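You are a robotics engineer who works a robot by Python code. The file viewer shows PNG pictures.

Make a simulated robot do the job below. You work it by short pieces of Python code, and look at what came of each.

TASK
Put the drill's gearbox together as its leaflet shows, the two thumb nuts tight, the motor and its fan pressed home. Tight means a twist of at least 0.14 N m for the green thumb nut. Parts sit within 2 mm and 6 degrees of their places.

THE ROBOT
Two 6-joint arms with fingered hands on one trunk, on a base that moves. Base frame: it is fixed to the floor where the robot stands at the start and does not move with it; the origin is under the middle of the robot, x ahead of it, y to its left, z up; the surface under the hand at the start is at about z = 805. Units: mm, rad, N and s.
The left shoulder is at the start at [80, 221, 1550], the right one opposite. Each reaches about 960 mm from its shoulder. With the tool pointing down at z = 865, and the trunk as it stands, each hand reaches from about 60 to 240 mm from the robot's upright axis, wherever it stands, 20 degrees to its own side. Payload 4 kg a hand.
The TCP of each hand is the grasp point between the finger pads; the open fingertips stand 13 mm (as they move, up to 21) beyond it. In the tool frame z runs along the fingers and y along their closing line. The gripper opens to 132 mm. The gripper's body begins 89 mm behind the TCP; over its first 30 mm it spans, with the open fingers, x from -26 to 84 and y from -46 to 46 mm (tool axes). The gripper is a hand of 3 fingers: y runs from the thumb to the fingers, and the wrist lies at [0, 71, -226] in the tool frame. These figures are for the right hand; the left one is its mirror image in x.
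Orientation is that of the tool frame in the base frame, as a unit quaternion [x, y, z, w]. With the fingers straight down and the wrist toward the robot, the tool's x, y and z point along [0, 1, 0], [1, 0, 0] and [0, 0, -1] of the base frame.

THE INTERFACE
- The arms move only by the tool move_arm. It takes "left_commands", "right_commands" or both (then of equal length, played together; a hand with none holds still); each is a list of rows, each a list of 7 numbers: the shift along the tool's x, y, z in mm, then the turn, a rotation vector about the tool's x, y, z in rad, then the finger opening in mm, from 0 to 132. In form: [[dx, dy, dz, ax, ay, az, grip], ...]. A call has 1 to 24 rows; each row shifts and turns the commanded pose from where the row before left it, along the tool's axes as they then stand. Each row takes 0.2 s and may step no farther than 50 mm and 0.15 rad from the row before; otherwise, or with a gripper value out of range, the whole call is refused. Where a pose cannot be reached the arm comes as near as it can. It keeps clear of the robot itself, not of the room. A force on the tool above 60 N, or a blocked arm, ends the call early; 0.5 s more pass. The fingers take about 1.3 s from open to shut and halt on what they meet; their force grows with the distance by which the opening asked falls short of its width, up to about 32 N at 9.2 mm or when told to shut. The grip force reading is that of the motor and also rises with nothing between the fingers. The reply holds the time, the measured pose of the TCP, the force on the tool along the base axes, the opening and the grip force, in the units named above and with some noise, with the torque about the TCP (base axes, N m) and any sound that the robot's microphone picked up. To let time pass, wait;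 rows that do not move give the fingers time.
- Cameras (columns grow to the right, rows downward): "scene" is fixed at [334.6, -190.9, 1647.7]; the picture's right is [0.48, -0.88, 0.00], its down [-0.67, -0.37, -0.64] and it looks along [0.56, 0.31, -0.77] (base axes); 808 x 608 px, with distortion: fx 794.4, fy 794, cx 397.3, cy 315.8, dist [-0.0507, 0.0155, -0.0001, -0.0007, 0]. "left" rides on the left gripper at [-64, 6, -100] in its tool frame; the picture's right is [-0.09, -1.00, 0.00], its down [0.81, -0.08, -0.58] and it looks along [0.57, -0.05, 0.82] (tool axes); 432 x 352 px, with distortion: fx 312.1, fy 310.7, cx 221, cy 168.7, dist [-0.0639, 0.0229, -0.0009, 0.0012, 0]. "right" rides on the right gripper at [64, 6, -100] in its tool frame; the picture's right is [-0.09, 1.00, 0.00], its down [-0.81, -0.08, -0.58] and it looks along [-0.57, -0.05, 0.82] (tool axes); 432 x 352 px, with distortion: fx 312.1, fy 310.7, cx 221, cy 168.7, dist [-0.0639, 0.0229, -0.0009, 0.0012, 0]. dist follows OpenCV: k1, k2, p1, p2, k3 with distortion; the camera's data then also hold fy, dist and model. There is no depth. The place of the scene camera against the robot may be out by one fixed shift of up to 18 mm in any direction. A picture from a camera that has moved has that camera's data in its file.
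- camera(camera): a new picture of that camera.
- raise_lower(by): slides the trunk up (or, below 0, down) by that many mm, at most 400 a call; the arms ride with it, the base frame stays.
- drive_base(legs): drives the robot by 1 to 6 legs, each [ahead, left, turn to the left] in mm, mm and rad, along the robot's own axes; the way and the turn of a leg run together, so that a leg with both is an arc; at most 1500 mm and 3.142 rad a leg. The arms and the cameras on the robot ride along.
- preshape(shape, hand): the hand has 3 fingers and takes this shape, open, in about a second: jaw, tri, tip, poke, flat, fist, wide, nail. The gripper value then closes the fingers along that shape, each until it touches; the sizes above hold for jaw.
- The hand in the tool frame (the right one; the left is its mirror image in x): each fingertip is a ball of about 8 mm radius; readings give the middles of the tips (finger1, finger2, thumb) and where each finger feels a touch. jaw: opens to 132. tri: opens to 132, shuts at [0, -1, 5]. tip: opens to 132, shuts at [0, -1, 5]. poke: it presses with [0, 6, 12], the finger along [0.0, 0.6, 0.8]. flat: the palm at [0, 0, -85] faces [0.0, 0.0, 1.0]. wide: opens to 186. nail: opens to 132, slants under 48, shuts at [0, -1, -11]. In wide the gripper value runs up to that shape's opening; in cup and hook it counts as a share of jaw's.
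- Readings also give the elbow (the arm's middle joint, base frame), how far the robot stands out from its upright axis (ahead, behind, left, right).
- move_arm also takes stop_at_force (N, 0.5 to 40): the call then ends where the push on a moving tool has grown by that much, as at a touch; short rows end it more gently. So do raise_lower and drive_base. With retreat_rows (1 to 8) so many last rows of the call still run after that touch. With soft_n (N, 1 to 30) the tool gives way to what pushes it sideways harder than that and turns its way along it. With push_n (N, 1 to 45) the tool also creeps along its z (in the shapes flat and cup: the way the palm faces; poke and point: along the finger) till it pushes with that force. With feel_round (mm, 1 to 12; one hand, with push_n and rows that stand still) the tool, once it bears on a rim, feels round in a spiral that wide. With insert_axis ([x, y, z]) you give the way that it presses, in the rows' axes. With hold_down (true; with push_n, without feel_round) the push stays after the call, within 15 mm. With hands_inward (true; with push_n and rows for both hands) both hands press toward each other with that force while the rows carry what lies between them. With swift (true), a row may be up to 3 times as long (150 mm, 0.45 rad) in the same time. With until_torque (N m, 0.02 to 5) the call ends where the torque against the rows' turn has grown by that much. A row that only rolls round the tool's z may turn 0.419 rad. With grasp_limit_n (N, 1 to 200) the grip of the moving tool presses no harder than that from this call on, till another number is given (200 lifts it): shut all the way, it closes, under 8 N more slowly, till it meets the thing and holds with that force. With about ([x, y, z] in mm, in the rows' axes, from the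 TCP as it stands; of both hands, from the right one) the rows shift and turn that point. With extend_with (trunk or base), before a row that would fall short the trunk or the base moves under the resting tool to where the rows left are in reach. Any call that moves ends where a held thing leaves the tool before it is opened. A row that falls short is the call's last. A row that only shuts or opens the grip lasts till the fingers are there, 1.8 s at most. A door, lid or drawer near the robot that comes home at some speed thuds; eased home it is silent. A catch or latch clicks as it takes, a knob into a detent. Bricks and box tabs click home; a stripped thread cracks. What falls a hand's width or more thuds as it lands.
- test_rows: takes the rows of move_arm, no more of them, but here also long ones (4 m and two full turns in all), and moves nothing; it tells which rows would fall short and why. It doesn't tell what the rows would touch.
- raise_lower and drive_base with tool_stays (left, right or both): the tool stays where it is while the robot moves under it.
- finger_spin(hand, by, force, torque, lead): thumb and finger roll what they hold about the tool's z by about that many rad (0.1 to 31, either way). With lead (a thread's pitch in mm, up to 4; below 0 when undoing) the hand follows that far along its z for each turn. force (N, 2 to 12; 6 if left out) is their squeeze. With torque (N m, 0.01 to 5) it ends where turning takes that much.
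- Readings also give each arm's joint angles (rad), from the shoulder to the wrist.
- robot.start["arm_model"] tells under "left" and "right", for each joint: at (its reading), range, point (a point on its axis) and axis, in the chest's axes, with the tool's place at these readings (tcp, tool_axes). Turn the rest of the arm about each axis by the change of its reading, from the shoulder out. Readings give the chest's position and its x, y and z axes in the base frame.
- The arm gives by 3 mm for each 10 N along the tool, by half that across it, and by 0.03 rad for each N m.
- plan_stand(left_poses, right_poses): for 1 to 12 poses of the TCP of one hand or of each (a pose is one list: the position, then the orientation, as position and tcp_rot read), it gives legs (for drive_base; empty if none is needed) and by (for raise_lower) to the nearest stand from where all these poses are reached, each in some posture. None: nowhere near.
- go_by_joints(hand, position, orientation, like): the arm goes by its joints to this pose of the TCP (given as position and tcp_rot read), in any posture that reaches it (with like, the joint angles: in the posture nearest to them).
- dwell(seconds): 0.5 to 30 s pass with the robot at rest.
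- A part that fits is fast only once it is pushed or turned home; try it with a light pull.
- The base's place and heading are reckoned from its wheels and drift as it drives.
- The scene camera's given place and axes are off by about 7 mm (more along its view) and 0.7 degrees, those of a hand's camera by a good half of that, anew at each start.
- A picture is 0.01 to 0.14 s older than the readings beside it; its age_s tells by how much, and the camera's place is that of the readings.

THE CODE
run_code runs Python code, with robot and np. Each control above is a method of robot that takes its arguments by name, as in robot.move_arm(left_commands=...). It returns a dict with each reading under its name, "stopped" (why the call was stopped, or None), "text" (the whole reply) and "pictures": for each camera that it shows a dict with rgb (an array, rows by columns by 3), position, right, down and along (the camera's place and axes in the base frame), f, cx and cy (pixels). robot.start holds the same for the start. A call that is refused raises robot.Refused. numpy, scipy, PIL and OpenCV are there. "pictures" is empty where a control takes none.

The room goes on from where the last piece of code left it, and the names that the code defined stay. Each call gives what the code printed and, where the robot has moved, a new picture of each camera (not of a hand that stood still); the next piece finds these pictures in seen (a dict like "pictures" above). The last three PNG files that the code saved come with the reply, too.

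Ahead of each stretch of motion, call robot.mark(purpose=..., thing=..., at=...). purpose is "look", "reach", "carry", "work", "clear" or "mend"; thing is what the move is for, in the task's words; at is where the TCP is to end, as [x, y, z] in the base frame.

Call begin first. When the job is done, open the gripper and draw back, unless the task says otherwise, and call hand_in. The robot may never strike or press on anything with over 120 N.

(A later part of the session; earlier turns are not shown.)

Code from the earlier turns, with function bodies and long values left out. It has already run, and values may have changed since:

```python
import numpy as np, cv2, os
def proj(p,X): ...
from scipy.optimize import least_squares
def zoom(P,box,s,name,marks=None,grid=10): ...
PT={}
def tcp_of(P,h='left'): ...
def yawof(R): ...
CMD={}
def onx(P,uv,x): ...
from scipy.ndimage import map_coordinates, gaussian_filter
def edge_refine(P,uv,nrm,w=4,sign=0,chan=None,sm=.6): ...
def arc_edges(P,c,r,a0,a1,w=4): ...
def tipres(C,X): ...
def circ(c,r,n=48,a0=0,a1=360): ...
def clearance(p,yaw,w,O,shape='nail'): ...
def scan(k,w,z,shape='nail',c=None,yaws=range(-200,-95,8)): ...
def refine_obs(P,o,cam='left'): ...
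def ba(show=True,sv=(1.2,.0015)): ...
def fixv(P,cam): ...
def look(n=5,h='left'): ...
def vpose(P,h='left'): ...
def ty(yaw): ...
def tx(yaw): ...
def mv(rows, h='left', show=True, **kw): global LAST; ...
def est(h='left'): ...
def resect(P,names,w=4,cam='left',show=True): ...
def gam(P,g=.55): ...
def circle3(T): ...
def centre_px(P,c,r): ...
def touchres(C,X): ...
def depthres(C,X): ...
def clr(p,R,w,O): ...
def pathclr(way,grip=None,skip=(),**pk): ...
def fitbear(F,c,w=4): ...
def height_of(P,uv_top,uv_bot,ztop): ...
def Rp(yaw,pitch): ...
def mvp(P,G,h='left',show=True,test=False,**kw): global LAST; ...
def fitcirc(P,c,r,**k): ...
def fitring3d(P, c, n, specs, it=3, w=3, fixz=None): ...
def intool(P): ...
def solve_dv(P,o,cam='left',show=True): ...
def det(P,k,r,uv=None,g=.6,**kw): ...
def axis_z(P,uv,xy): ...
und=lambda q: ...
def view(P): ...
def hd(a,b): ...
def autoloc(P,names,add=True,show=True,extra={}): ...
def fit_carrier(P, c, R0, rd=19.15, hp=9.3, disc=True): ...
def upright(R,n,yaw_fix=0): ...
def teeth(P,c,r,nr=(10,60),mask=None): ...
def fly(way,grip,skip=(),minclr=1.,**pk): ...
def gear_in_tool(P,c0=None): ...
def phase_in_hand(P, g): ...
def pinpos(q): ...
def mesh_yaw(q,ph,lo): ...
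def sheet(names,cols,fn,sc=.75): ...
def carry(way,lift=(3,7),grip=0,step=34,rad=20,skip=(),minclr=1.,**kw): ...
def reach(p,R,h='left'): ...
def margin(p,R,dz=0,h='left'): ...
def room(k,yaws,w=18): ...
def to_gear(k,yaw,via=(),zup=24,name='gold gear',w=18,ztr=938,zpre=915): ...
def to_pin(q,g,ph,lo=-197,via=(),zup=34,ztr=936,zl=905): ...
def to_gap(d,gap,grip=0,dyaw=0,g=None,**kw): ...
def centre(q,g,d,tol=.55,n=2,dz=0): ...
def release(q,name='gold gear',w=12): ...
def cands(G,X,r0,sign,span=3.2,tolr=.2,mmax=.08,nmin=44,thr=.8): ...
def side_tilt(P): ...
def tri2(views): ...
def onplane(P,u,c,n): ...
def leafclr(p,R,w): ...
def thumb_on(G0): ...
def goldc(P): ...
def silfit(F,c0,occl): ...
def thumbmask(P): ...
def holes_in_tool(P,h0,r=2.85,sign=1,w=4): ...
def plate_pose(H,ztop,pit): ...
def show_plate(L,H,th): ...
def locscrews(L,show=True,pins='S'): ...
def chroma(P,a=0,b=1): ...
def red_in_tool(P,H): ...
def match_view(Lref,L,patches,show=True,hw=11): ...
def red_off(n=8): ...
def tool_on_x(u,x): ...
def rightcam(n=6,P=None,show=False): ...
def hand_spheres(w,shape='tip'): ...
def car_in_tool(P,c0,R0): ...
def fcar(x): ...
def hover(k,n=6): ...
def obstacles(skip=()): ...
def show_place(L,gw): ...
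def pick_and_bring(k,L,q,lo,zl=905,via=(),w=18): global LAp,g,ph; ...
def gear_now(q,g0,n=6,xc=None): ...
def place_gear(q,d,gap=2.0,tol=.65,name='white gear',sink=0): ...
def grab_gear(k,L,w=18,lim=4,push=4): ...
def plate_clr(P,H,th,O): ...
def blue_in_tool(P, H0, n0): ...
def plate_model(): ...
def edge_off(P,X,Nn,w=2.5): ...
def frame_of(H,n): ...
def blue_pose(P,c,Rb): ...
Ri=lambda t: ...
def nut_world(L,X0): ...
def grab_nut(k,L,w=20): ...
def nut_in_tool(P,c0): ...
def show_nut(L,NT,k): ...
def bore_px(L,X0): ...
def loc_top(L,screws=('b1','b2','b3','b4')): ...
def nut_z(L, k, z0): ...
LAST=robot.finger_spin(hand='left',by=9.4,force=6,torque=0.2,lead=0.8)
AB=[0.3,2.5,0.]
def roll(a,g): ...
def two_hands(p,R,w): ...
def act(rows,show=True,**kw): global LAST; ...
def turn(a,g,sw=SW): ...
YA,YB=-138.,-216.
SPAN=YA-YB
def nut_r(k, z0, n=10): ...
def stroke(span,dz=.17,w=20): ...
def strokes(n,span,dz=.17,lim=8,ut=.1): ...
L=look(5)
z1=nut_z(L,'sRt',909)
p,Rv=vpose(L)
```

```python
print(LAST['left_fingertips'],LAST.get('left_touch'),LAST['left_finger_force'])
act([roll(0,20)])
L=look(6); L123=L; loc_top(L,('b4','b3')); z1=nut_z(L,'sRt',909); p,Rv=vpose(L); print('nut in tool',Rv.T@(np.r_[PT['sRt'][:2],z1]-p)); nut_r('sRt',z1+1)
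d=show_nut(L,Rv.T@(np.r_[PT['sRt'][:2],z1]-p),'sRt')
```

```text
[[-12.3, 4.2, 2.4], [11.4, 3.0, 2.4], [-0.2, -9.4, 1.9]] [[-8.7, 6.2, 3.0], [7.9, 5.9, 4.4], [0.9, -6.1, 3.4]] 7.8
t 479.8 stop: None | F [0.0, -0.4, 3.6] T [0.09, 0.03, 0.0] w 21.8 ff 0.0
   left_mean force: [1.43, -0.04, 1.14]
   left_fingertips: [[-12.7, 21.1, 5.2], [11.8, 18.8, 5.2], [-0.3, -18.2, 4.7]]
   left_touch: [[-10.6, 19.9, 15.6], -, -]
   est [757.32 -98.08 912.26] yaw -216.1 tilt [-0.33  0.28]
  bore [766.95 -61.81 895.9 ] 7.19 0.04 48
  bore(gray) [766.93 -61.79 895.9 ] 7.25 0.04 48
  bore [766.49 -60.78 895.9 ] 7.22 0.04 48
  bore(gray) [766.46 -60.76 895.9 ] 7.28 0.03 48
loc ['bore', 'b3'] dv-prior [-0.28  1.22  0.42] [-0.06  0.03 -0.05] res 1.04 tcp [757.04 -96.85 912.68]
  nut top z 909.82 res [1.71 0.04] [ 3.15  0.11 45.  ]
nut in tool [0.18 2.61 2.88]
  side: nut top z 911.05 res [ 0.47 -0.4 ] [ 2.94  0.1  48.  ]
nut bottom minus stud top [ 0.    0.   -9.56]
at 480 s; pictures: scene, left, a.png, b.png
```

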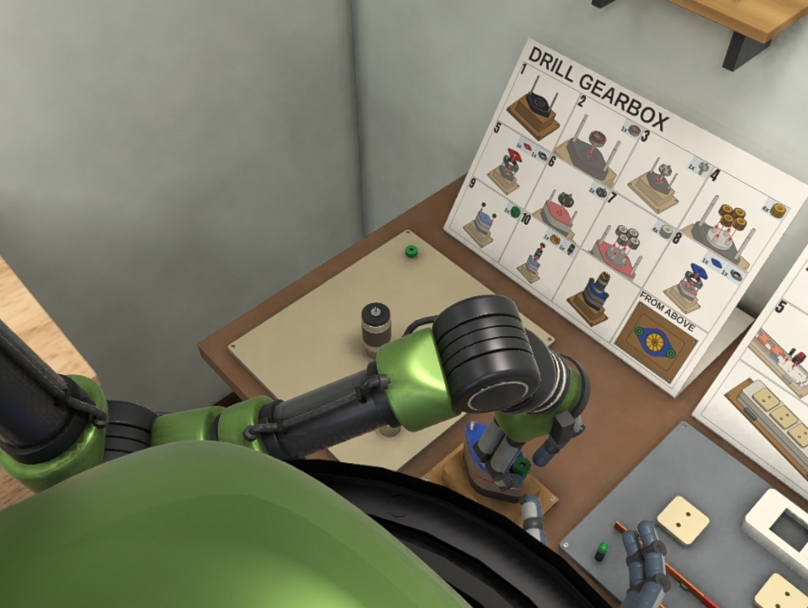

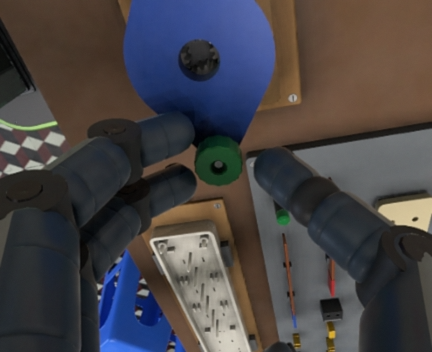

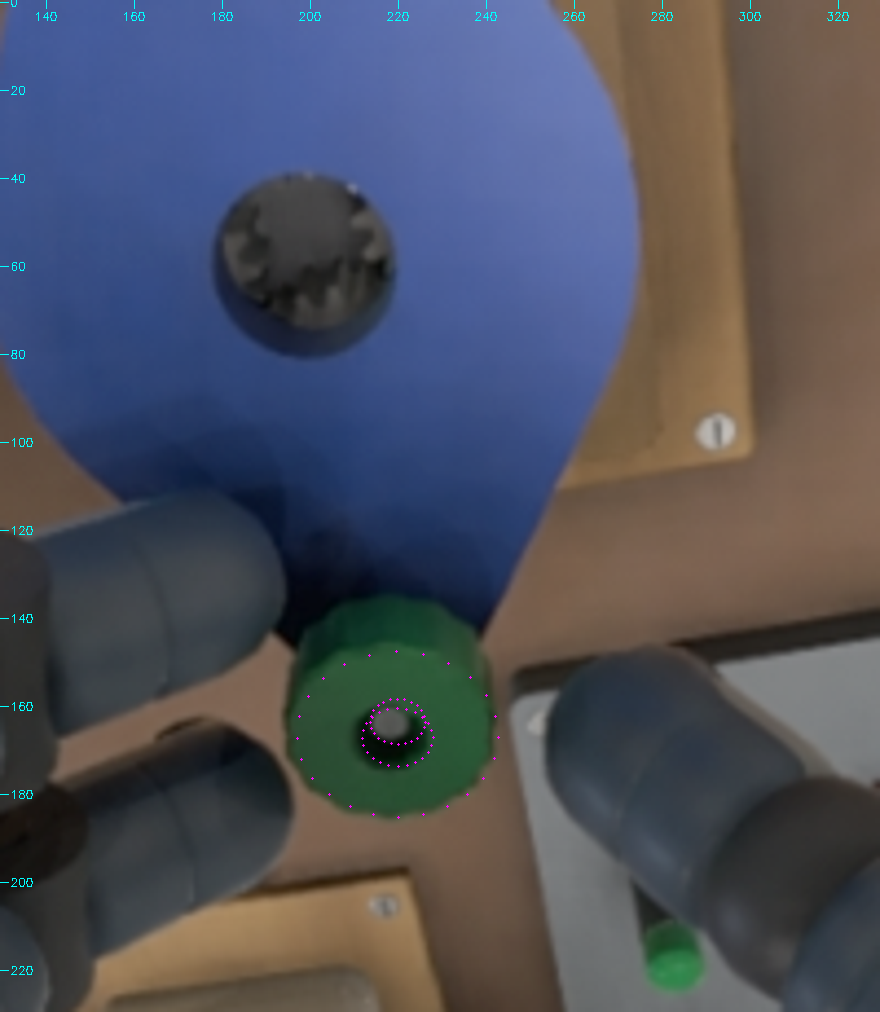

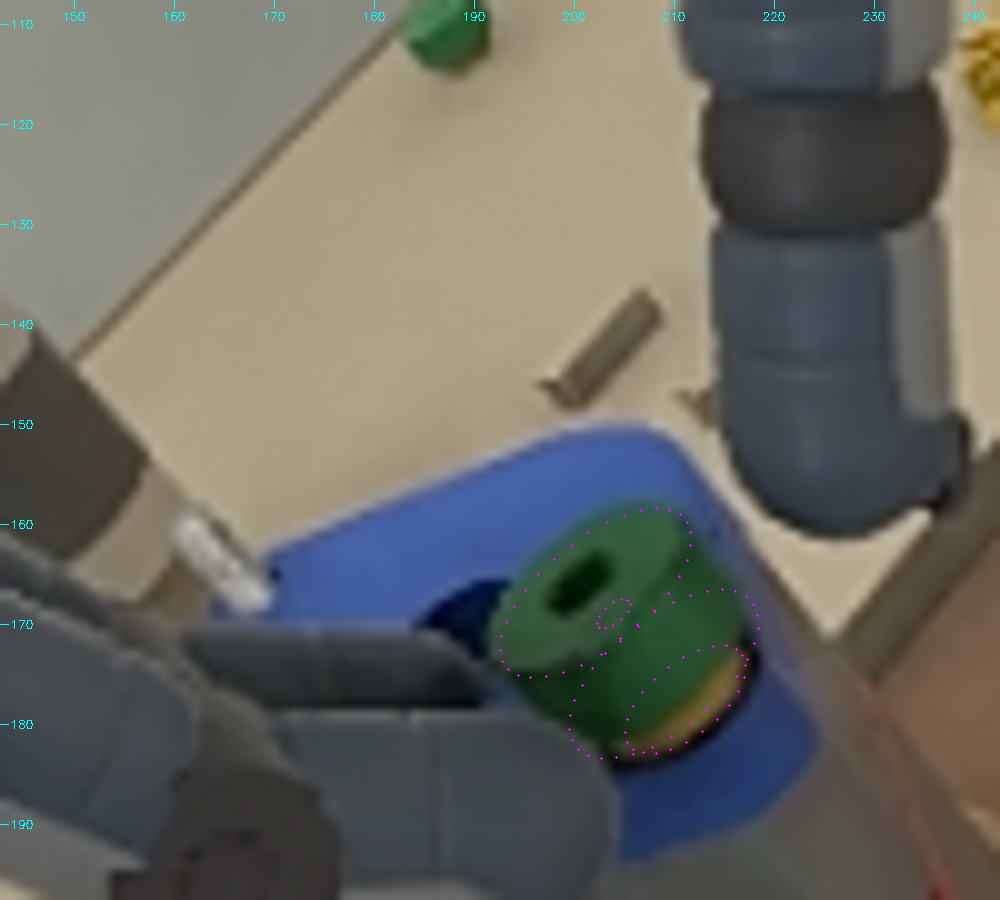

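```python
AB=[0.2,2.5,0.]
act([[0,0,-.4,0,0,0,18]]+turn(-SPAN,18)+[roll(0,18)],about=AB,grasp_limit_n=7)
L=look(5); L124=L; loc_top(L,('b4',)); z1=nut_z(L,'sRt',909.5); p,Rv=vpose(L); print('nut in tool',Rv.T@(np.r_[PT['sRt'][:2],z1]-p))
act([roll(0,8.5),roll(0,8.5)])
L=look(5); L125=L
zoom(gam(L124,.7),(170,110,270,210),6,'/tmp/a.png',grid=10); zoom(gam(L125,.7),(170,110,270,210),6,'/tmp/b.png',grid=10)
```

```text
t 482.2 stop: None | F [1.5, 0.2, 3.1] T [0.03, 0.01, -0.01] w 17.9 ff 0.1
   left_fingertips: [[-11.7, 16.9, 5.6], [11.8, 16.4, 5.8], [0.5, -18.6, 4.3]]
   est [756.52 -94.47 912.12] yaw -138.3 tilt [0.   0.33]
  bore [767.66 -61.46 895.9 ] 7.2 0.06 48
  bore(gray) [767.62 -61.38 895.9 ] 7.21 0.06 48
  bore [766.55 -60.83 895.9 ] 7.24 0.05 48
  bore(gray) [766.52 -60.74 895.9 ] 7.24 0.06 48
loc ['bore', 'b4'] dv-prior [-1.39  0.74  0.64] [-0.04  0.03  0.03] res 0.33 tcp [755.13 -93.73 912.77]
  nut top z 909.61 res [-0.67  0.01] [ 3.12  0.08 43.  ]
nut in tool [1.09 1.39 3.15]
t 483.6 stop: None | F [2.2, 2.6, 5.8] T [0.07, -0.04, -0.03] w 9.4 ff 4.7
   left_mean force: [1.03, 1.51, 5.44]
   left_fingertips: [[-11.5, 7.8, 4.0], [11.9, 9.9, 3.8], [0.5, -11.5, 2.0]]
   left_touch: [[-6.5, 6.6, 4.4], [8.5, 5.8, 4.4], [0.6, -10.4, 8.8]]
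   est [756.   -93.43 910.86] yaw -138.3 tilt [-0.28  0.46]
at 484 s; pictures: scene, left, a.png, b.png
```

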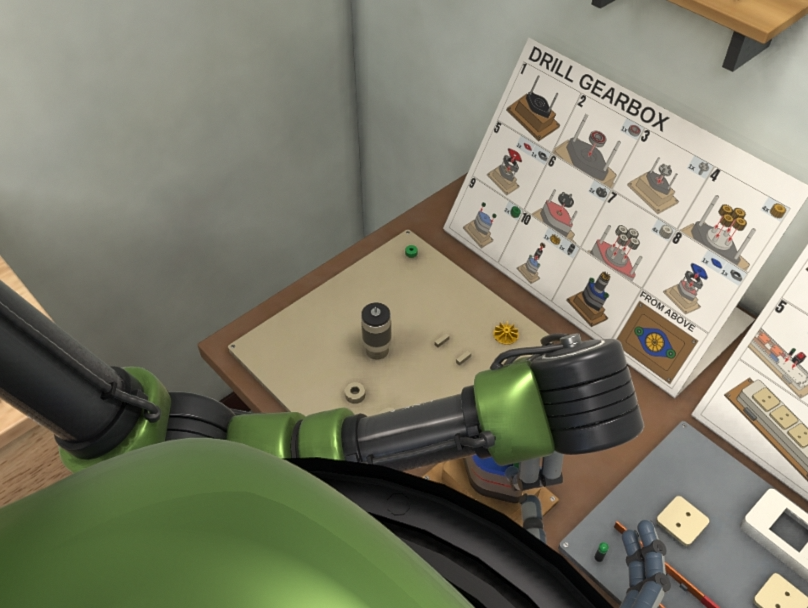

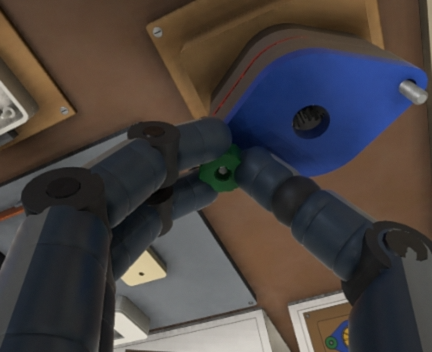

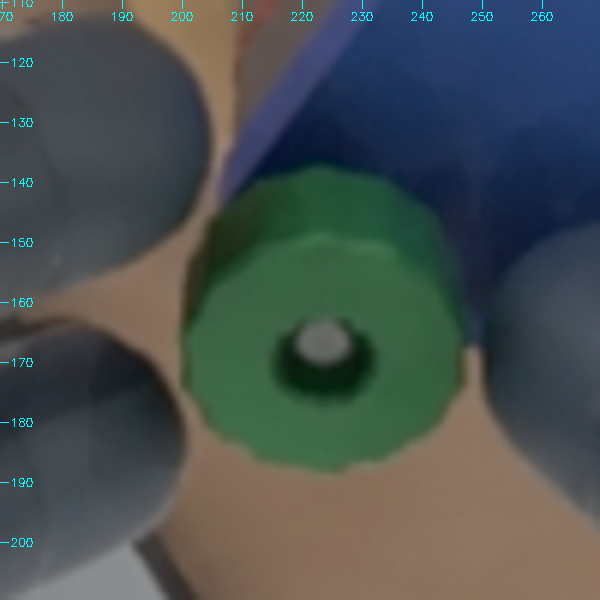

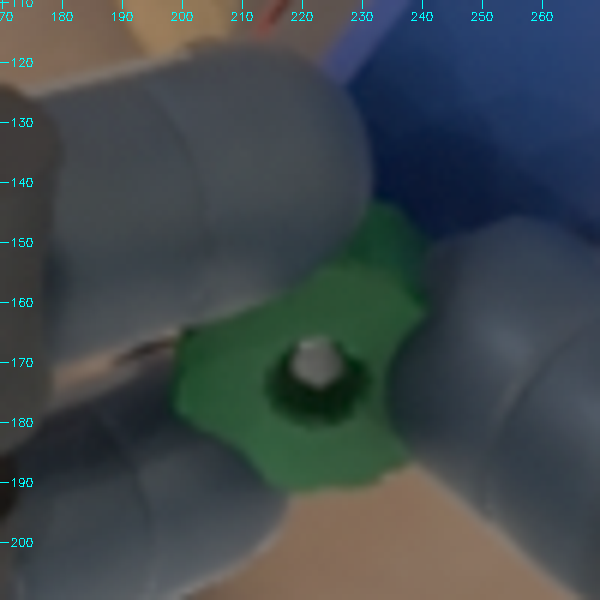

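```python
def loc_full(L,show=True,prior=3.):
    o={}
    for it in range(2):
        G=gam(fixv(L,'left'),.7); o={}
        c,r,m,e=fitcirc(G,PT['bore'],7.1,w=3,sign=1,thr=1.,it=3); o['bore']=tuple(proj(G,c)); rb=r
        for k in ('b1','b2','b3','b4'):
            uu=proj(G,PT[k])
            if not(5<uu[0]<427 and 5<uu[1]<347): continue
            c,r,m,e=fitcirc(G,PT[k],2.85,w=2.5,sign=-1,thr=1.5,it=3)
            if len(e)>=40 and m<.12 and abs(r-2.85)<.3: o[k]=tuple(proj(G,c))
        solve_dv(L,o,show=False)
    return o,rb
for n in ('L114','L115','L116','L117','L118','L119','L120','L121','L122','L123','L124','L125'):
    P=globals()[n]; o,rb=loc_full(P); print(n,list(o),'r %.2f'%rb,'vis',vpose(P)[0],'cam',tcp_of(P,'left')[0],'rd',P['rd'],'yaw %.0f'%yawof(vpose(P)[1]))
print(LAST['text'])
for n,s in (('L124','a'),('L125','b')):
    F=fixv(globals()[n],'left'); zoom(gam(F,.7),(352,50,432,130),10,'/tmp/%s.png'%s,marks=[proj(F,circ(PT['sLt'],1.5,16)),proj(F,circ(np.r_[PT['sLt'][:2],895.9],2.9,24)),proj(F,circ(np.r_[PT['sLt'][:2],895.9],6.9,24))],grid=10)
```

```text
L114 ['bore', 'b4'] r 7.19 vis [757.13 -93.91 941.1 ] cam [756.64 -94.67 940.83] rd [757.8 -94.7 941.1] yaw -172
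L115 ['bore', 'b4'] r 7.22 vis [756.84 -95.13 924.58] cam [758.39 -95.33 923.65] rd [758.5 -95.1 924.3] yaw -172
L116 ['bore', 'b4'] r 7.26 vis [757.1  -94.24 915.35] cam [757.74 -93.88 913.98] rd [758.1 -94.5 915.3] yaw -172
L117 ['bore', 'b4'] r 7.27 vis [757.22 -94.4  914.4 ] cam [758.92 -95.26 913.96] rd [758.4 -95.2 914.2] yaw -172
L118 ['bore', 'b3', 'b4'] r 7.26 vis [755.03 -93.93 913.61] cam [754.25 -94.55 913.99] rd [756.1 -94.9 912.3] yaw -201
L119 ['bore', 'b4'] r 7.18 vis [755.96 -94.52 913.96] cam [756.93 -94.25 913.84] rd [757.3 -95.6 914.2] yaw -138
L120 ['bore', 'b3'] r 7.22 vis [756.88 -97.21 913.35] cam [756.51 -98.21 913.82] rd [757.1 -97.5 914.1] yaw -216
L121 ['bore', 'b3'] r 7.24 vis [756.58 -96.47 912.06] cam [755.72 -96.96 912.05] rd [758.5 -96.1 911.9] yaw -216
L122 ['bore', 'b3'] r 7.30 vis [758.02 -96.3  911.65] cam [758.26 -98.02 910.52] rd [759.1 -97.8 910.2] yaw -216
L123 ['bore', 'b3'] r 7.29 vis [757.04 -96.85 912.68] cam [757.85 -97.55 912.02] rd [756.8 -98.6 912.5] yaw -216
L124 ['bore', 'b4'] r 7.25 vis [755.13 -93.73 912.77] cam [755.84 -93.73 911.35] rd [757.2 -95.2 912.9] yaw -138
L125 ['bore', 'b4'] r 7.19 vis [754.65 -93.57 910.32] cam [755.09 -92.86 910.92] rd [756.9 -94.  910.8] yaw -138
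clock: 483.6
left_position: [756.9, -94.0, 910.8]
left_tcp_rot: [0.913, -0.408, -0.004, -0.002]
left_contact_force: [2.2, 2.6, 5.8]
left_mean force: [1.03, 1.51, 5.44]
left_ft_torque: [0.07, -0.04, -0.03]
left_width: 9.4
left_finger_force: 4.7
left_shape: tip
left_fingertips: [[-11.5, 7.8, 4.0], [11.9, 9.9, 3.8], [0.5, -11.5, 2.0]]
left_touch: [[-6.5, 6.6, 4.4], [8.5, 5.8, 4.4], [0.6, -10.4, 8.8]]
left_joint angles: [-0.737, 0.278, 0.0, 1.662, -0.754, -1.976, -1.681]
left_elbow: [532.3, 146.6, 1050.3]
right_position: [696.7, -179.6, 961.7]
right_tcp_rot: [0.714, 0.0, 0.623, -0.32]
right_contact_force: [-0.7, -0.7, -0.5]
right_mean force: [-0.36, -0.04, 0.06]
right_ft_torque: [-0.01, -0.02, -0.01]
right_width: 106.4
right_finger_force: 0.0
right_shape: jaw
right_fingertips: [[11.5, 59.4, 4.6], [-11.6, 60.0, 4.4], [-0.9, -61.8, 4.2]]
right_joint angles: [0.457, -0.286, 0.0, 1.689, 1.812, -1.901, 0.298]
right_elbow: [280.3, -110.0, 1031.0]
left joints allow a turn about the tool's z of: [1.396, 0.0]
trunk travel left (down, up): [-652.0, 188.0]
robot x, y, heading: [322.8, 73.7, -0.292]
stands out: [507.0, 290.0, 322.0, 392.0]
chest position: [321.3, 74.2, 1400.7]
chest axes: [[0.9571, -0.2897, -0.0013], [0.2897, 0.9571, 0.0004], [0.0011, -0.0007, 1.0]]
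at 484 s; pictures: a.png, b.png
```

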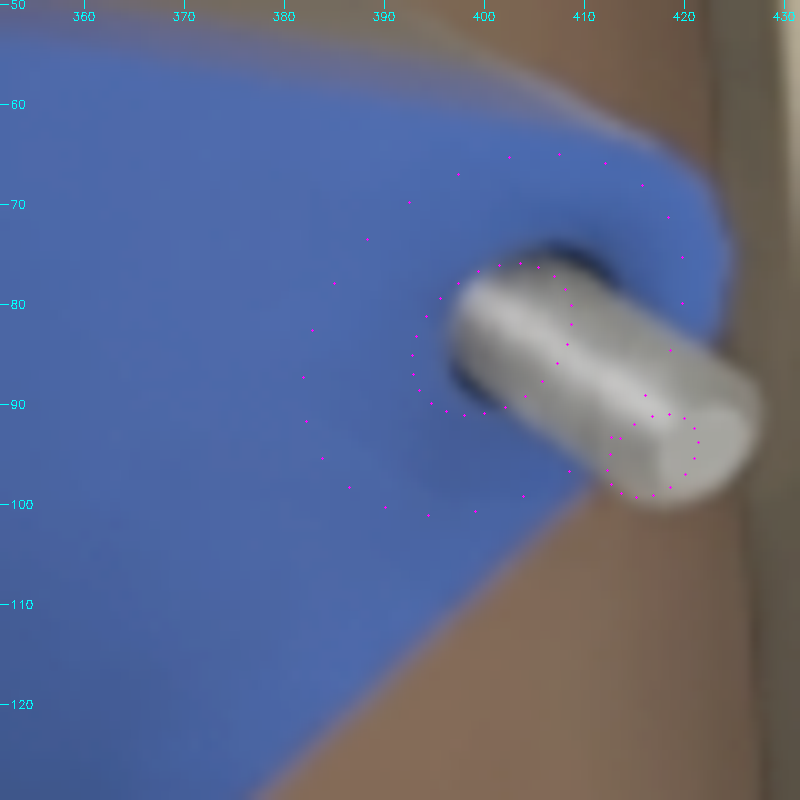

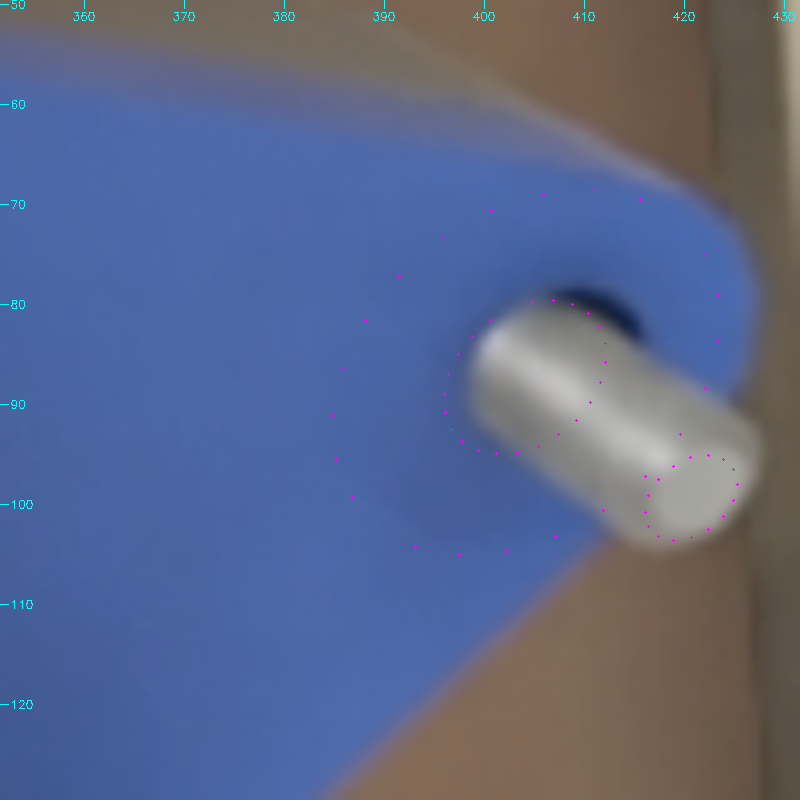

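```python
act([[0,0,-1.5,0,0,0,8.5],roll(0,8.5),roll(0,8.5)])
L=look(5); L126=L
act(turn(SPAN,8.5)+[roll(0,8.5),roll(0,8.5)],about=AB,until_torque=.1)
L=look(5); L127=L
zoom(gam(L126,.7),(170,110,270,210),6,'/tmp/a.png',grid=10); zoom(gam(L127,.7),(170,110,270,210),6,'/tmp/b.png',grid=10)
```

```text
t 484.8 stop: None | F [0.0, 0.2, 1.2] T [0.05, 0.02, 0.04] w 8.1 ff 0.5
   left_mean force: [2.09, 0.89, 3.14]
   left_fingertips: [[-12.2, 10.8, 5.8], [11.7, 10.9, 5.7], [0.2, -12.4, 4.3]]
   est [756.6  -93.52 912.4 ] yaw -138.3 tilt [-0.31  0.32]
t 488.0 stop: None | F [-1.0, 0.8, 1.1] T [0.0, 0.03, -0.01] w 6.9 ff 0.7
   left_mean force: [0.08, -0.06, 1.77]
   left_fingertips: [[-12.2, 10.8, 5.8], [12.3, 12.2, 5.4], [0.2, -12.4, 4.3]]
   left_touch: [[-10.9, 8.9, 13.4], -, [0.4, -7.3, 4.0]]
   est [756.51 -97.12 911.45] yaw -216.3 tilt [-0.3   0.17]
at 488 s; pictures: scene, left, a.png, b.png
```

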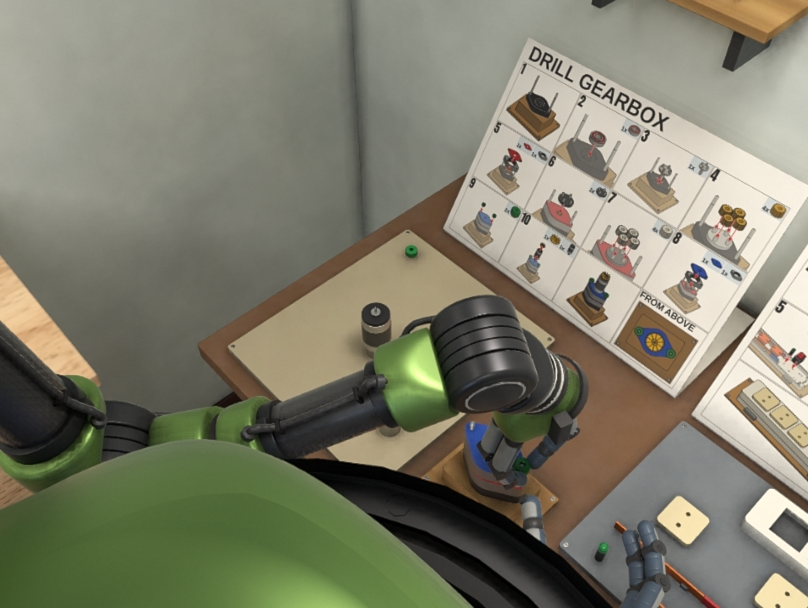

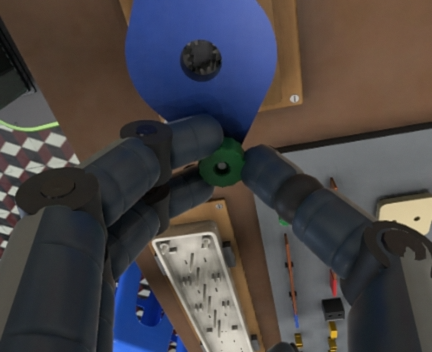

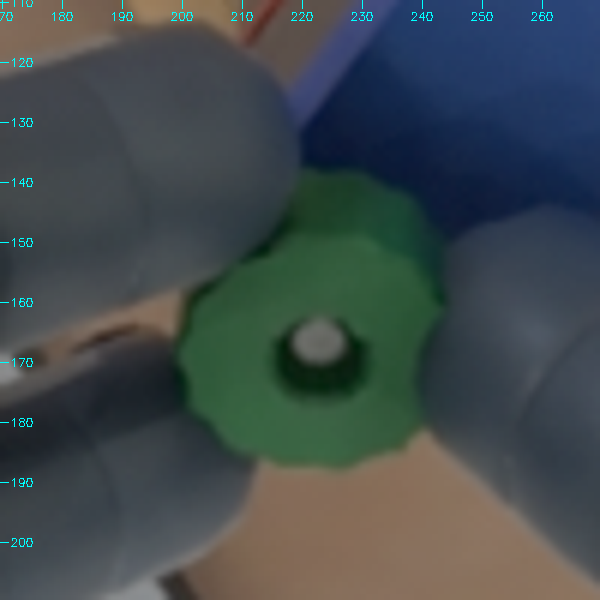

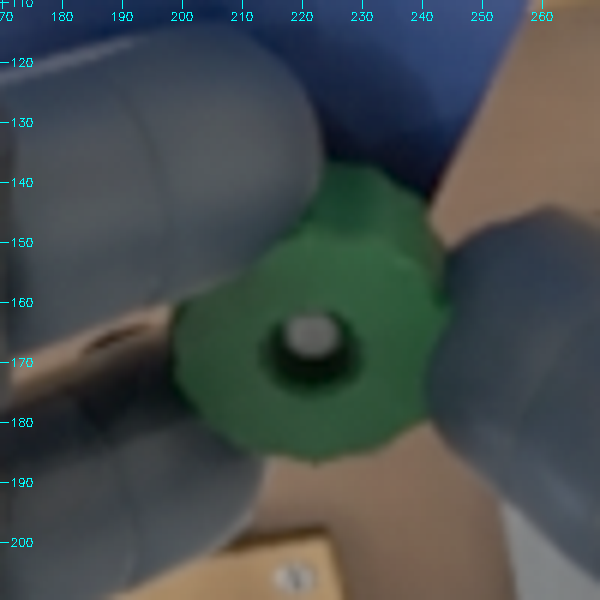

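```python
def nut_depth(L,zt=2.,show=False):
    T=gam(intool(L),.7); g=T['rgb'].astype(float)
    # bore: dark disc; use its far edge and sides. Stud tip: its far edge inside the bore
    best=None
    for dx in (-1.5,0,1.5):
        for dy in (1,2.5):
            Tg=dict(T); gr=np.clip((g[...,1]-(g[...,0]+g[...,2])/2)*5,0,255).astype(np.uint8); Tg['rgb']=np.dstack([gr]*3)
            c,r,m,e=fitcirc(Tg,np.array([dx,dy,zt]),3.0,w=4,sign=1,thr=1.5,it=3); sc=m+abs(r-3)*.3+(48-len(e))*.004
            if best is None or sc<best[0]: best=(sc,c,r,m)
    c=best[1]; xs=np.arange(-4.5,5.5,.05); prof=0
    for dy in (-.4,0,.4):
        uv=proj(T,np.c_[c[0]+xs,np.full(len(xs),c[1]+dy),np.full(len(xs),zt)]); prof=prof+np.stack([map_coordinates(g[...,k],[uv[:,1],uv[:,0]],order=3) for k in range(3)],1)/3
    gr=np.gradient(prof[:,1]); i1=np.argmax(np.where(xs>1.8,gr,-9)); rr=np.gradient(prof[:,0]); i0=np.argmin(np.where((xs>-2.4)&(xs<xs[i1]-.5),rr,9))
    gap=xs[i1]-xs[i0]; dep=(gap-1.5)/.63
    print('  bore',np.round(c,2),'r %.2f'%best[2],'far rim %.2f tip edge %.2f'%(xs[i1],xs[i0]),'nut top over stud tip ~%.2f'%dep); return dep,c
for n in ('L116','L118','L119','L120','L121','L123','L124','L125','L126','L127'):
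    print(n,end=''); nut_depth(globals()[n])
```

```text
L116  bore [-0.39  2.33  2.  ] r 2.55 far rim 3.15 tip edge -1.35 nut top over stud tip ~4.76
L118  bore [0.46 0.61 2.  ] r 2.61 far rim 4.30 tip edge -0.35 nut top over stud tip ~5.00
L119  bore [-0.83  1.53  2.  ] r 2.59 far rim 3.05 tip edge -0.80 nut top over stud tip ~3.73
L120  bore [-0.28  2.64  2.  ] r 2.64 far rim 3.50 tip edge -1.15 nut top over stud tip ~5.00
L121  bore [0.17 1.97 2.  ] r 2.52 far rim 3.85 tip edge -0.35 nut top over stud tip ~4.29
L123  bore [-0.56  2.84  2.  ] r 2.84 far rim 3.30 tip edge 0.05 nut top over stud tip ~2.78
L124  bore [0.17 1.2  2.  ] r 2.80 far rim 2.95 tip edge 0.45 nut top over stud tip ~1.59
L125  bore [0.82 0.81 2.  ] r 2.47 far rim 4.50 tip edge 1.35 nut top over stud tip ~2.62
L126  bore [-0.3   1.16  2.  ] r 2.51 far rim 3.40 tip edge 0.90 nut top over stud tip ~1.59
L127  bore [-0.61  1.88  2.  ] r 2.55 far rim 3.00 tip edge 0.75 nut top over stud tip ~1.19
at 488 s; pictures: none, as the robot has not moved
```

```python
za=[nut_r('sRt',911) for i in range(2)]
def stroke2(span,w=19,g=5,up=0): return [roll(0,w)]+turn(-span,w)+[roll(0,w),roll(0,g)]+turn(span,g)+[[0,0,-up,0,0,0,g]]
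def strokes2(n,span,g=5,w=19,up=0,lim=7,ut=.1):
    while n>0:
        k=min(2,n); r=act(sum([stroke2(span,w,g,up) for i in range(k)],[]),show=False,about=AB,grasp_limit_n=lim,until_torque=ut); n-=k
        print('t',r['clock'],'F',r['left_contact_force'],'T',r['left_ft_torque'],'w',r['left_width'],'ff',r['left_finger_force'],'z %.1f'%CMD['left'][0][2],'yaw %.1f'%yawof(CMD['left'][1]),r['stopped'],r['left_fingertips'],r.get('left_touch'), [l for l in r['text'].split('\n') if 'sound' in l or 'reach' in l or 'hear' in l])
        if r['stopped'] or np.abs(r['left_contact_force']).max()>10: return False
    return True
strokes2(2,SPAN,up=.2); zb=[nut_r('sRt',911) for i in range(2)]
strokes2(2,SPAN,up=0); zc=[nut_r('sRt',910.5) for i in range(2)]
L=look(5); L128=L; loc_top(L,('b3',)); p,Rv=vpose(L); d=show_nut(L,Rv.T@(np.r_[PT['sRt'][:2],909]-p),'sRt')
```

```text
side: nut top z 910.93 res [ 0.15 -0.13] [ 2.88  0.16 48.  ]
  side: nut top z 910.93 res [ 0.13 -0.11] [ 2.87  0.16 48.  ]
t 495.9 F [2.5, 1.3, -1.1] T [0.01, -0.04, -0.02] w 5.7 ff 5.4 z 912.6 yaw -216.3 None [[-11.7, 7.2, 3.5], [12.1, 6.8, 4.4], [-0.5, -9.4, 3.6]] [[-8.8, 6.9, 3.5], [7.7, 7.3, 3.8], [-0.8, -5.6, 2.8]] []
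  side: nut top z 911.04 res [ 0.31 -0.26] [ 2.75  0.14 36.  ]
  side: nut top z 910.92 res [ 0.39 -0.33] [ 2.93  0.16 38.  ]
t 503.9 F [1.9, 2.0, 0.0] T [0.0, 0.06, -0.02] w 8.4 ff 7.3 z 913.1 yaw -216.1 None [[-12.0, 11.1, 4.4], [11.8, 10.9, 3.8], [0.9, -12.0, 4.0]] [[-7.6, 7.6, 5.8], [6.2, 6.2, 3.7], [1.2, -7.1, 4.1]] []
  side: nut top z 910.66 res [-0.07  0.06] [ 2.7   0.18 48.  ]
  side: nut top z 910.69 res [-0.07  0.06] [ 2.68  0.16 48.  ]
  bore [766.11 -61.33 895.9 ] 7.2 0.04 48
  bore(gray) [766.13 -61.32 895.9 ] 7.28 0.04 48
  bore [766.38 -60.72 895.9 ] 7.14 0.04 48
  bore(gray) [766.4  -60.71 895.9 ] 7.22 0.04 48
loc ['bore', 'b3'] dv-prior [ 0.25  0.46 -0.89] [-0.03  0.07 -0.07] res 0.63 tcp [756.7  -96.7  912.16]
nut bottom minus stud top [  0.     0.   -10.38]
at 504 s; pictures: scene, a.png, b.png
```

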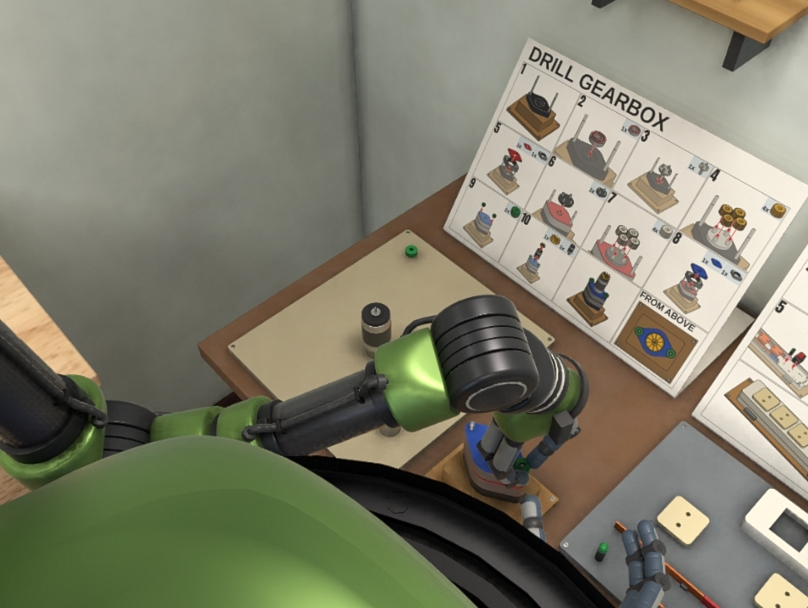

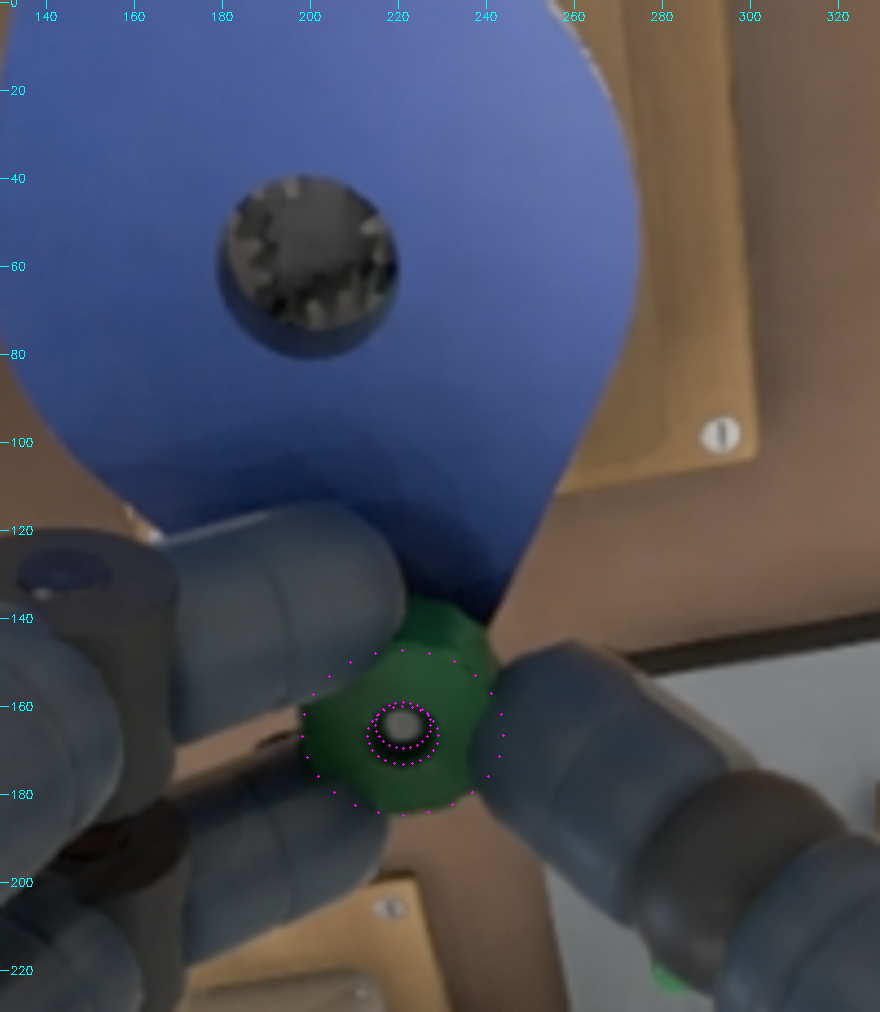

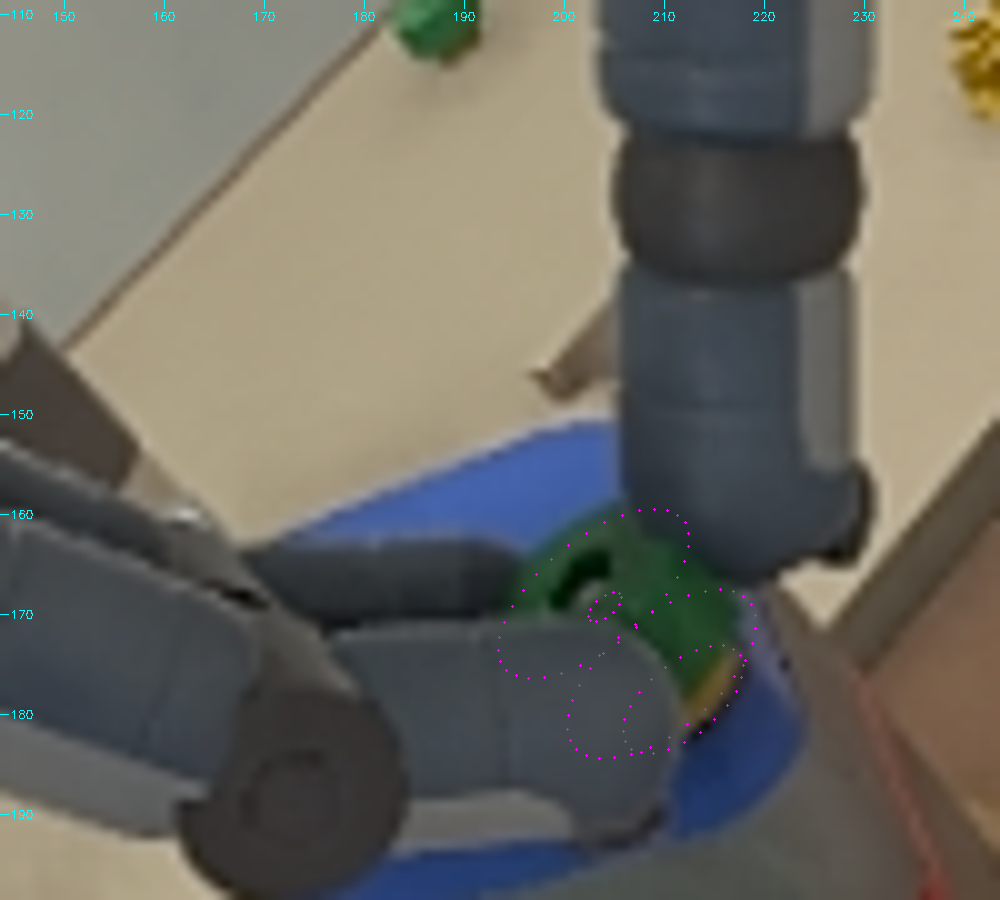

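```python
ok=strokes2(6,SPAN,up=0,ut=.08)
L=look(5); L129=L; loc_top(L,('b3','b4')); p,Rv=vpose(L); d=show_nut(L,Rv.T@(np.r_[PT['sRt'][:2],908.5]-p),'sRt'); print(LAST['text'][-600:])
```

```text
t 512.4 F [2.3, 1.3, 0.2] T [0.02, -0.02, 0.03] w 6.5 ff 7.1 z 913.2 yaw -216.3 None [[-11.4, 9.5, 5.1], [11.8, 8.2, 3.9], [0.6, -9.7, 3.1]] [[-7.0, 7.5, 5.4], [8.5, 6.7, 3.9], [-0.1, -5.7, 3.9]] []
t 520.4 F [1.0, 0.4, 0.0] T [0.02, -0.01, 0.01] w 9.1 ff 7.3 z 913.5 yaw -215.8 None [[-11.7, 12.6, 5.4], [12.0, 10.0, 4.6], [0.1, -12.5, 2.9]] [[-6.3, 9.5, 5.2], [7.5, 6.8, 4.2], [0.7, -5.3, 2.9]] []
t 528.7 F [1.5, 1.0, 0.7] T [0.07, -0.01, -0.02] w 4.7 ff 1.7 z 912.7 yaw -216.2 None [[-12.7, 7.6, 5.0], [12.5, 6.0, 4.0], [0.2, -10.8, 2.6]] [[-8.8, 6.8, 5.5], [6.6, 6.1, 4.3], [-0.2, -5.5, 3.1]] []
  bore [767.16 -61.63 895.9 ] 7.17 0.03 48
  bore(gray) [767.18 -61.63 895.9 ] 7.25 0.03 48
  bore [766.46 -60.75 895.9 ] 7.21 0.03 48
  bore(gray) [766.47 -60.75 895.9 ] 7.29 0.03 48
loc ['bore', 'b3'] dv-prior [-0.52  1.08  0.49] [-0.05  0.03 -0.04] res 0.76 tcp [756.52 -96.61 913.15]
nut bottom minus stud top [  0.     0.   -10.88]
ght_ft_torque: [-0.01, 0.01, 0.02]
right_width: 106.4
right_finger_force: 0.0
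right_shape: jaw
right_fingertips: [[11.5, 59.4, 4.6], [-11.6, 60.0, 4.4], [-0.9, -61.8, 4.2]]
right_joint angles: [0.459, -0.286, 0.0, 1.689, 1.812, -1.901, 0.298]
right_elbow: [280.3, -110.0, 1031.0]
left joints allow a turn about the tool's z of: [0.0, -1.396]
trunk travel left (down, up): [-652.0, 188.0]
robot x, y, heading: [322.8, 73.7, -0.292]
stands out: [526.0, 290.0, 320.0, 392.0]
chest position: [322.9, 74.0, 1399.8]
chest axes: [[0.9571, -0.2897, -0.0016], [0.2897, 0.9571, 0.0005], [0.0014, -0.0009, 1.0]]
at 529 s; pictures: scene, left, a.png, b.png
```

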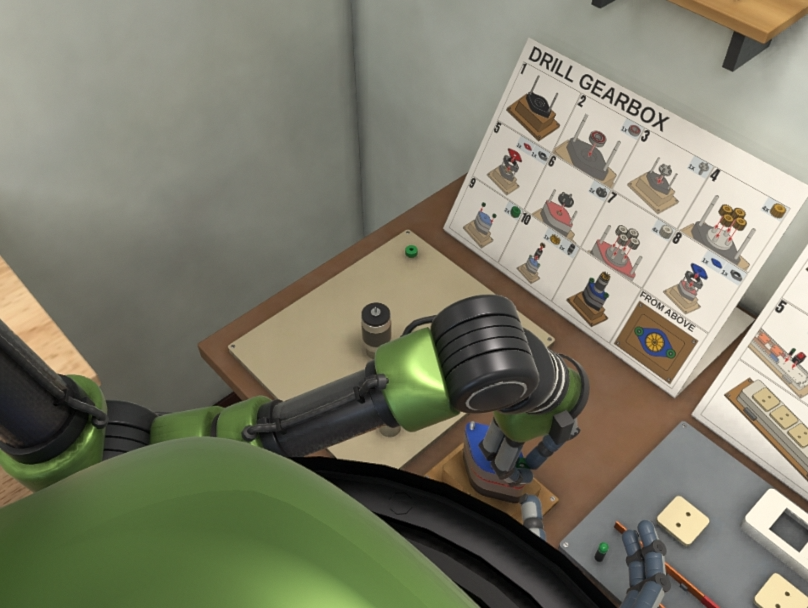

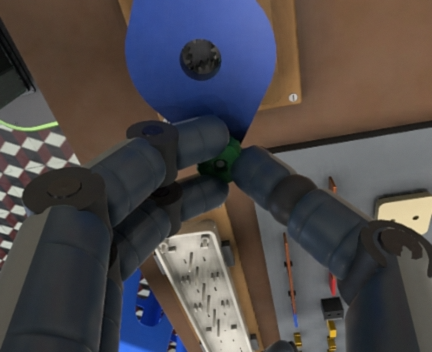

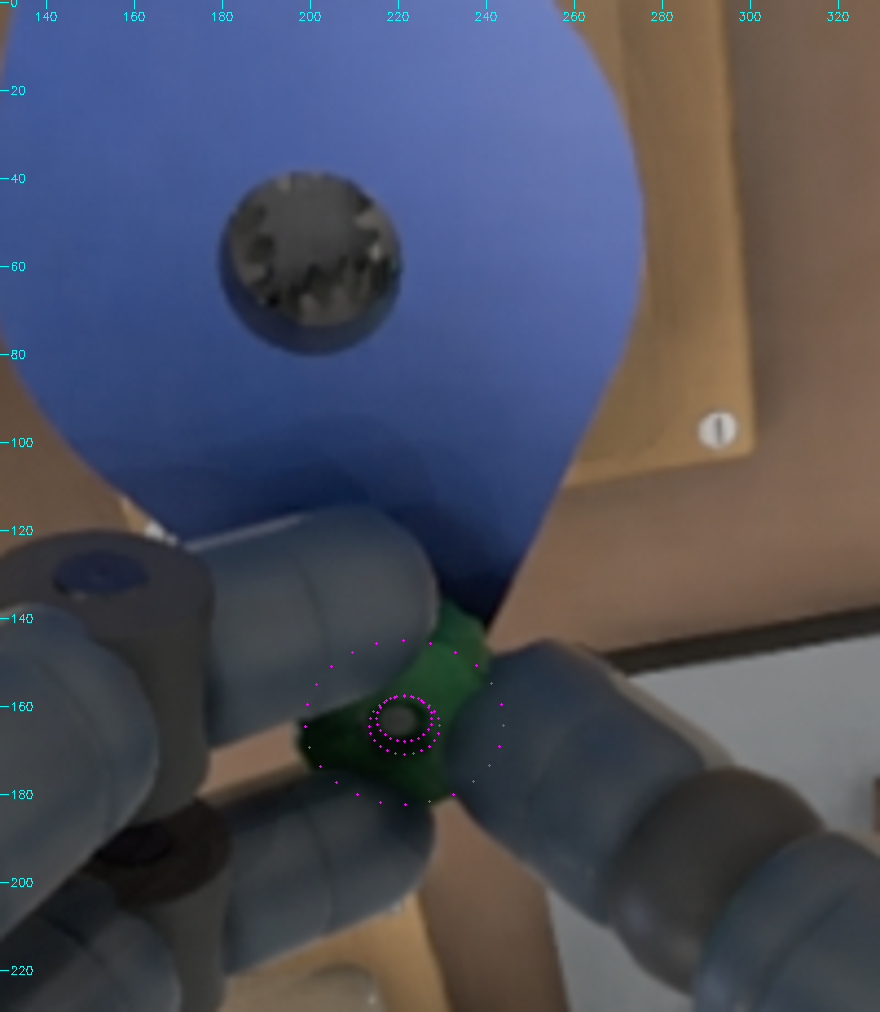

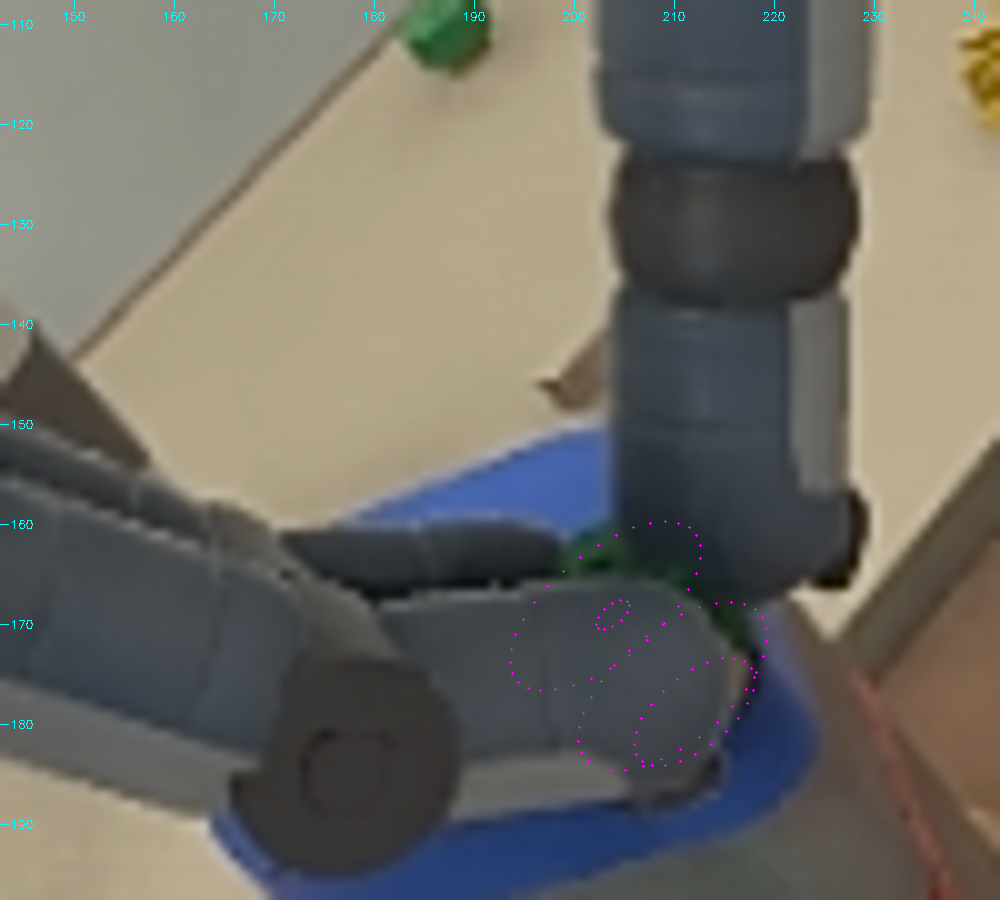

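```python
act([roll(0,20)])
L=look(8); L130=L; loc_top(L,('b3',)); Q=rightcam(16); Q130=Q
im=zoom(gam(Q,.8),(185,150,230,195),20,'/tmp/b.png',marks=[proj(Q,circ(np.r_[PT['sRt'][:2],z],r,40)) for z,r in ((895.9,6.0),(907.9,8.6))],grid=10)
zoom(gam(L,.7),(185,125,260,200),12,'/tmp/a.png',grid=10)
```

```text
t 529.6 stop: None | F [0.4, -0.3, 0.4] T [0.03, 0.01, -0.01] w 21.8 ff 0.0
   left_mean force: [0.71, 0.5, 0.01]
   left_fingertips: [[-12.1, 17.9, 5.2], [12.6, 18.1, 4.9], [-0.4, -18.7, 3.4]]
   est [756.13 -98.13 912.47] yaw -216.2 tilt [-0.39  0.19]
  bore [767.28 -61.89 895.9 ] 7.17 0.03 48
  bore(gray) [767.28 -61.89 895.9 ] 7.23 0.04 48
  bore [766.47 -60.77 895.9 ] 7.22 0.03 48
  bore(gray) [766.48 -60.78 895.9 ] 7.29 0.04 48
loc ['bore', 'b3'] dv-prior [-0.57  1.43  0.81] [-0.07  0.03 -0.04] res 1.06 tcp [755.57 -96.7  913.28]
at 530 s; pictures: scene, left, b.png, a.png
```

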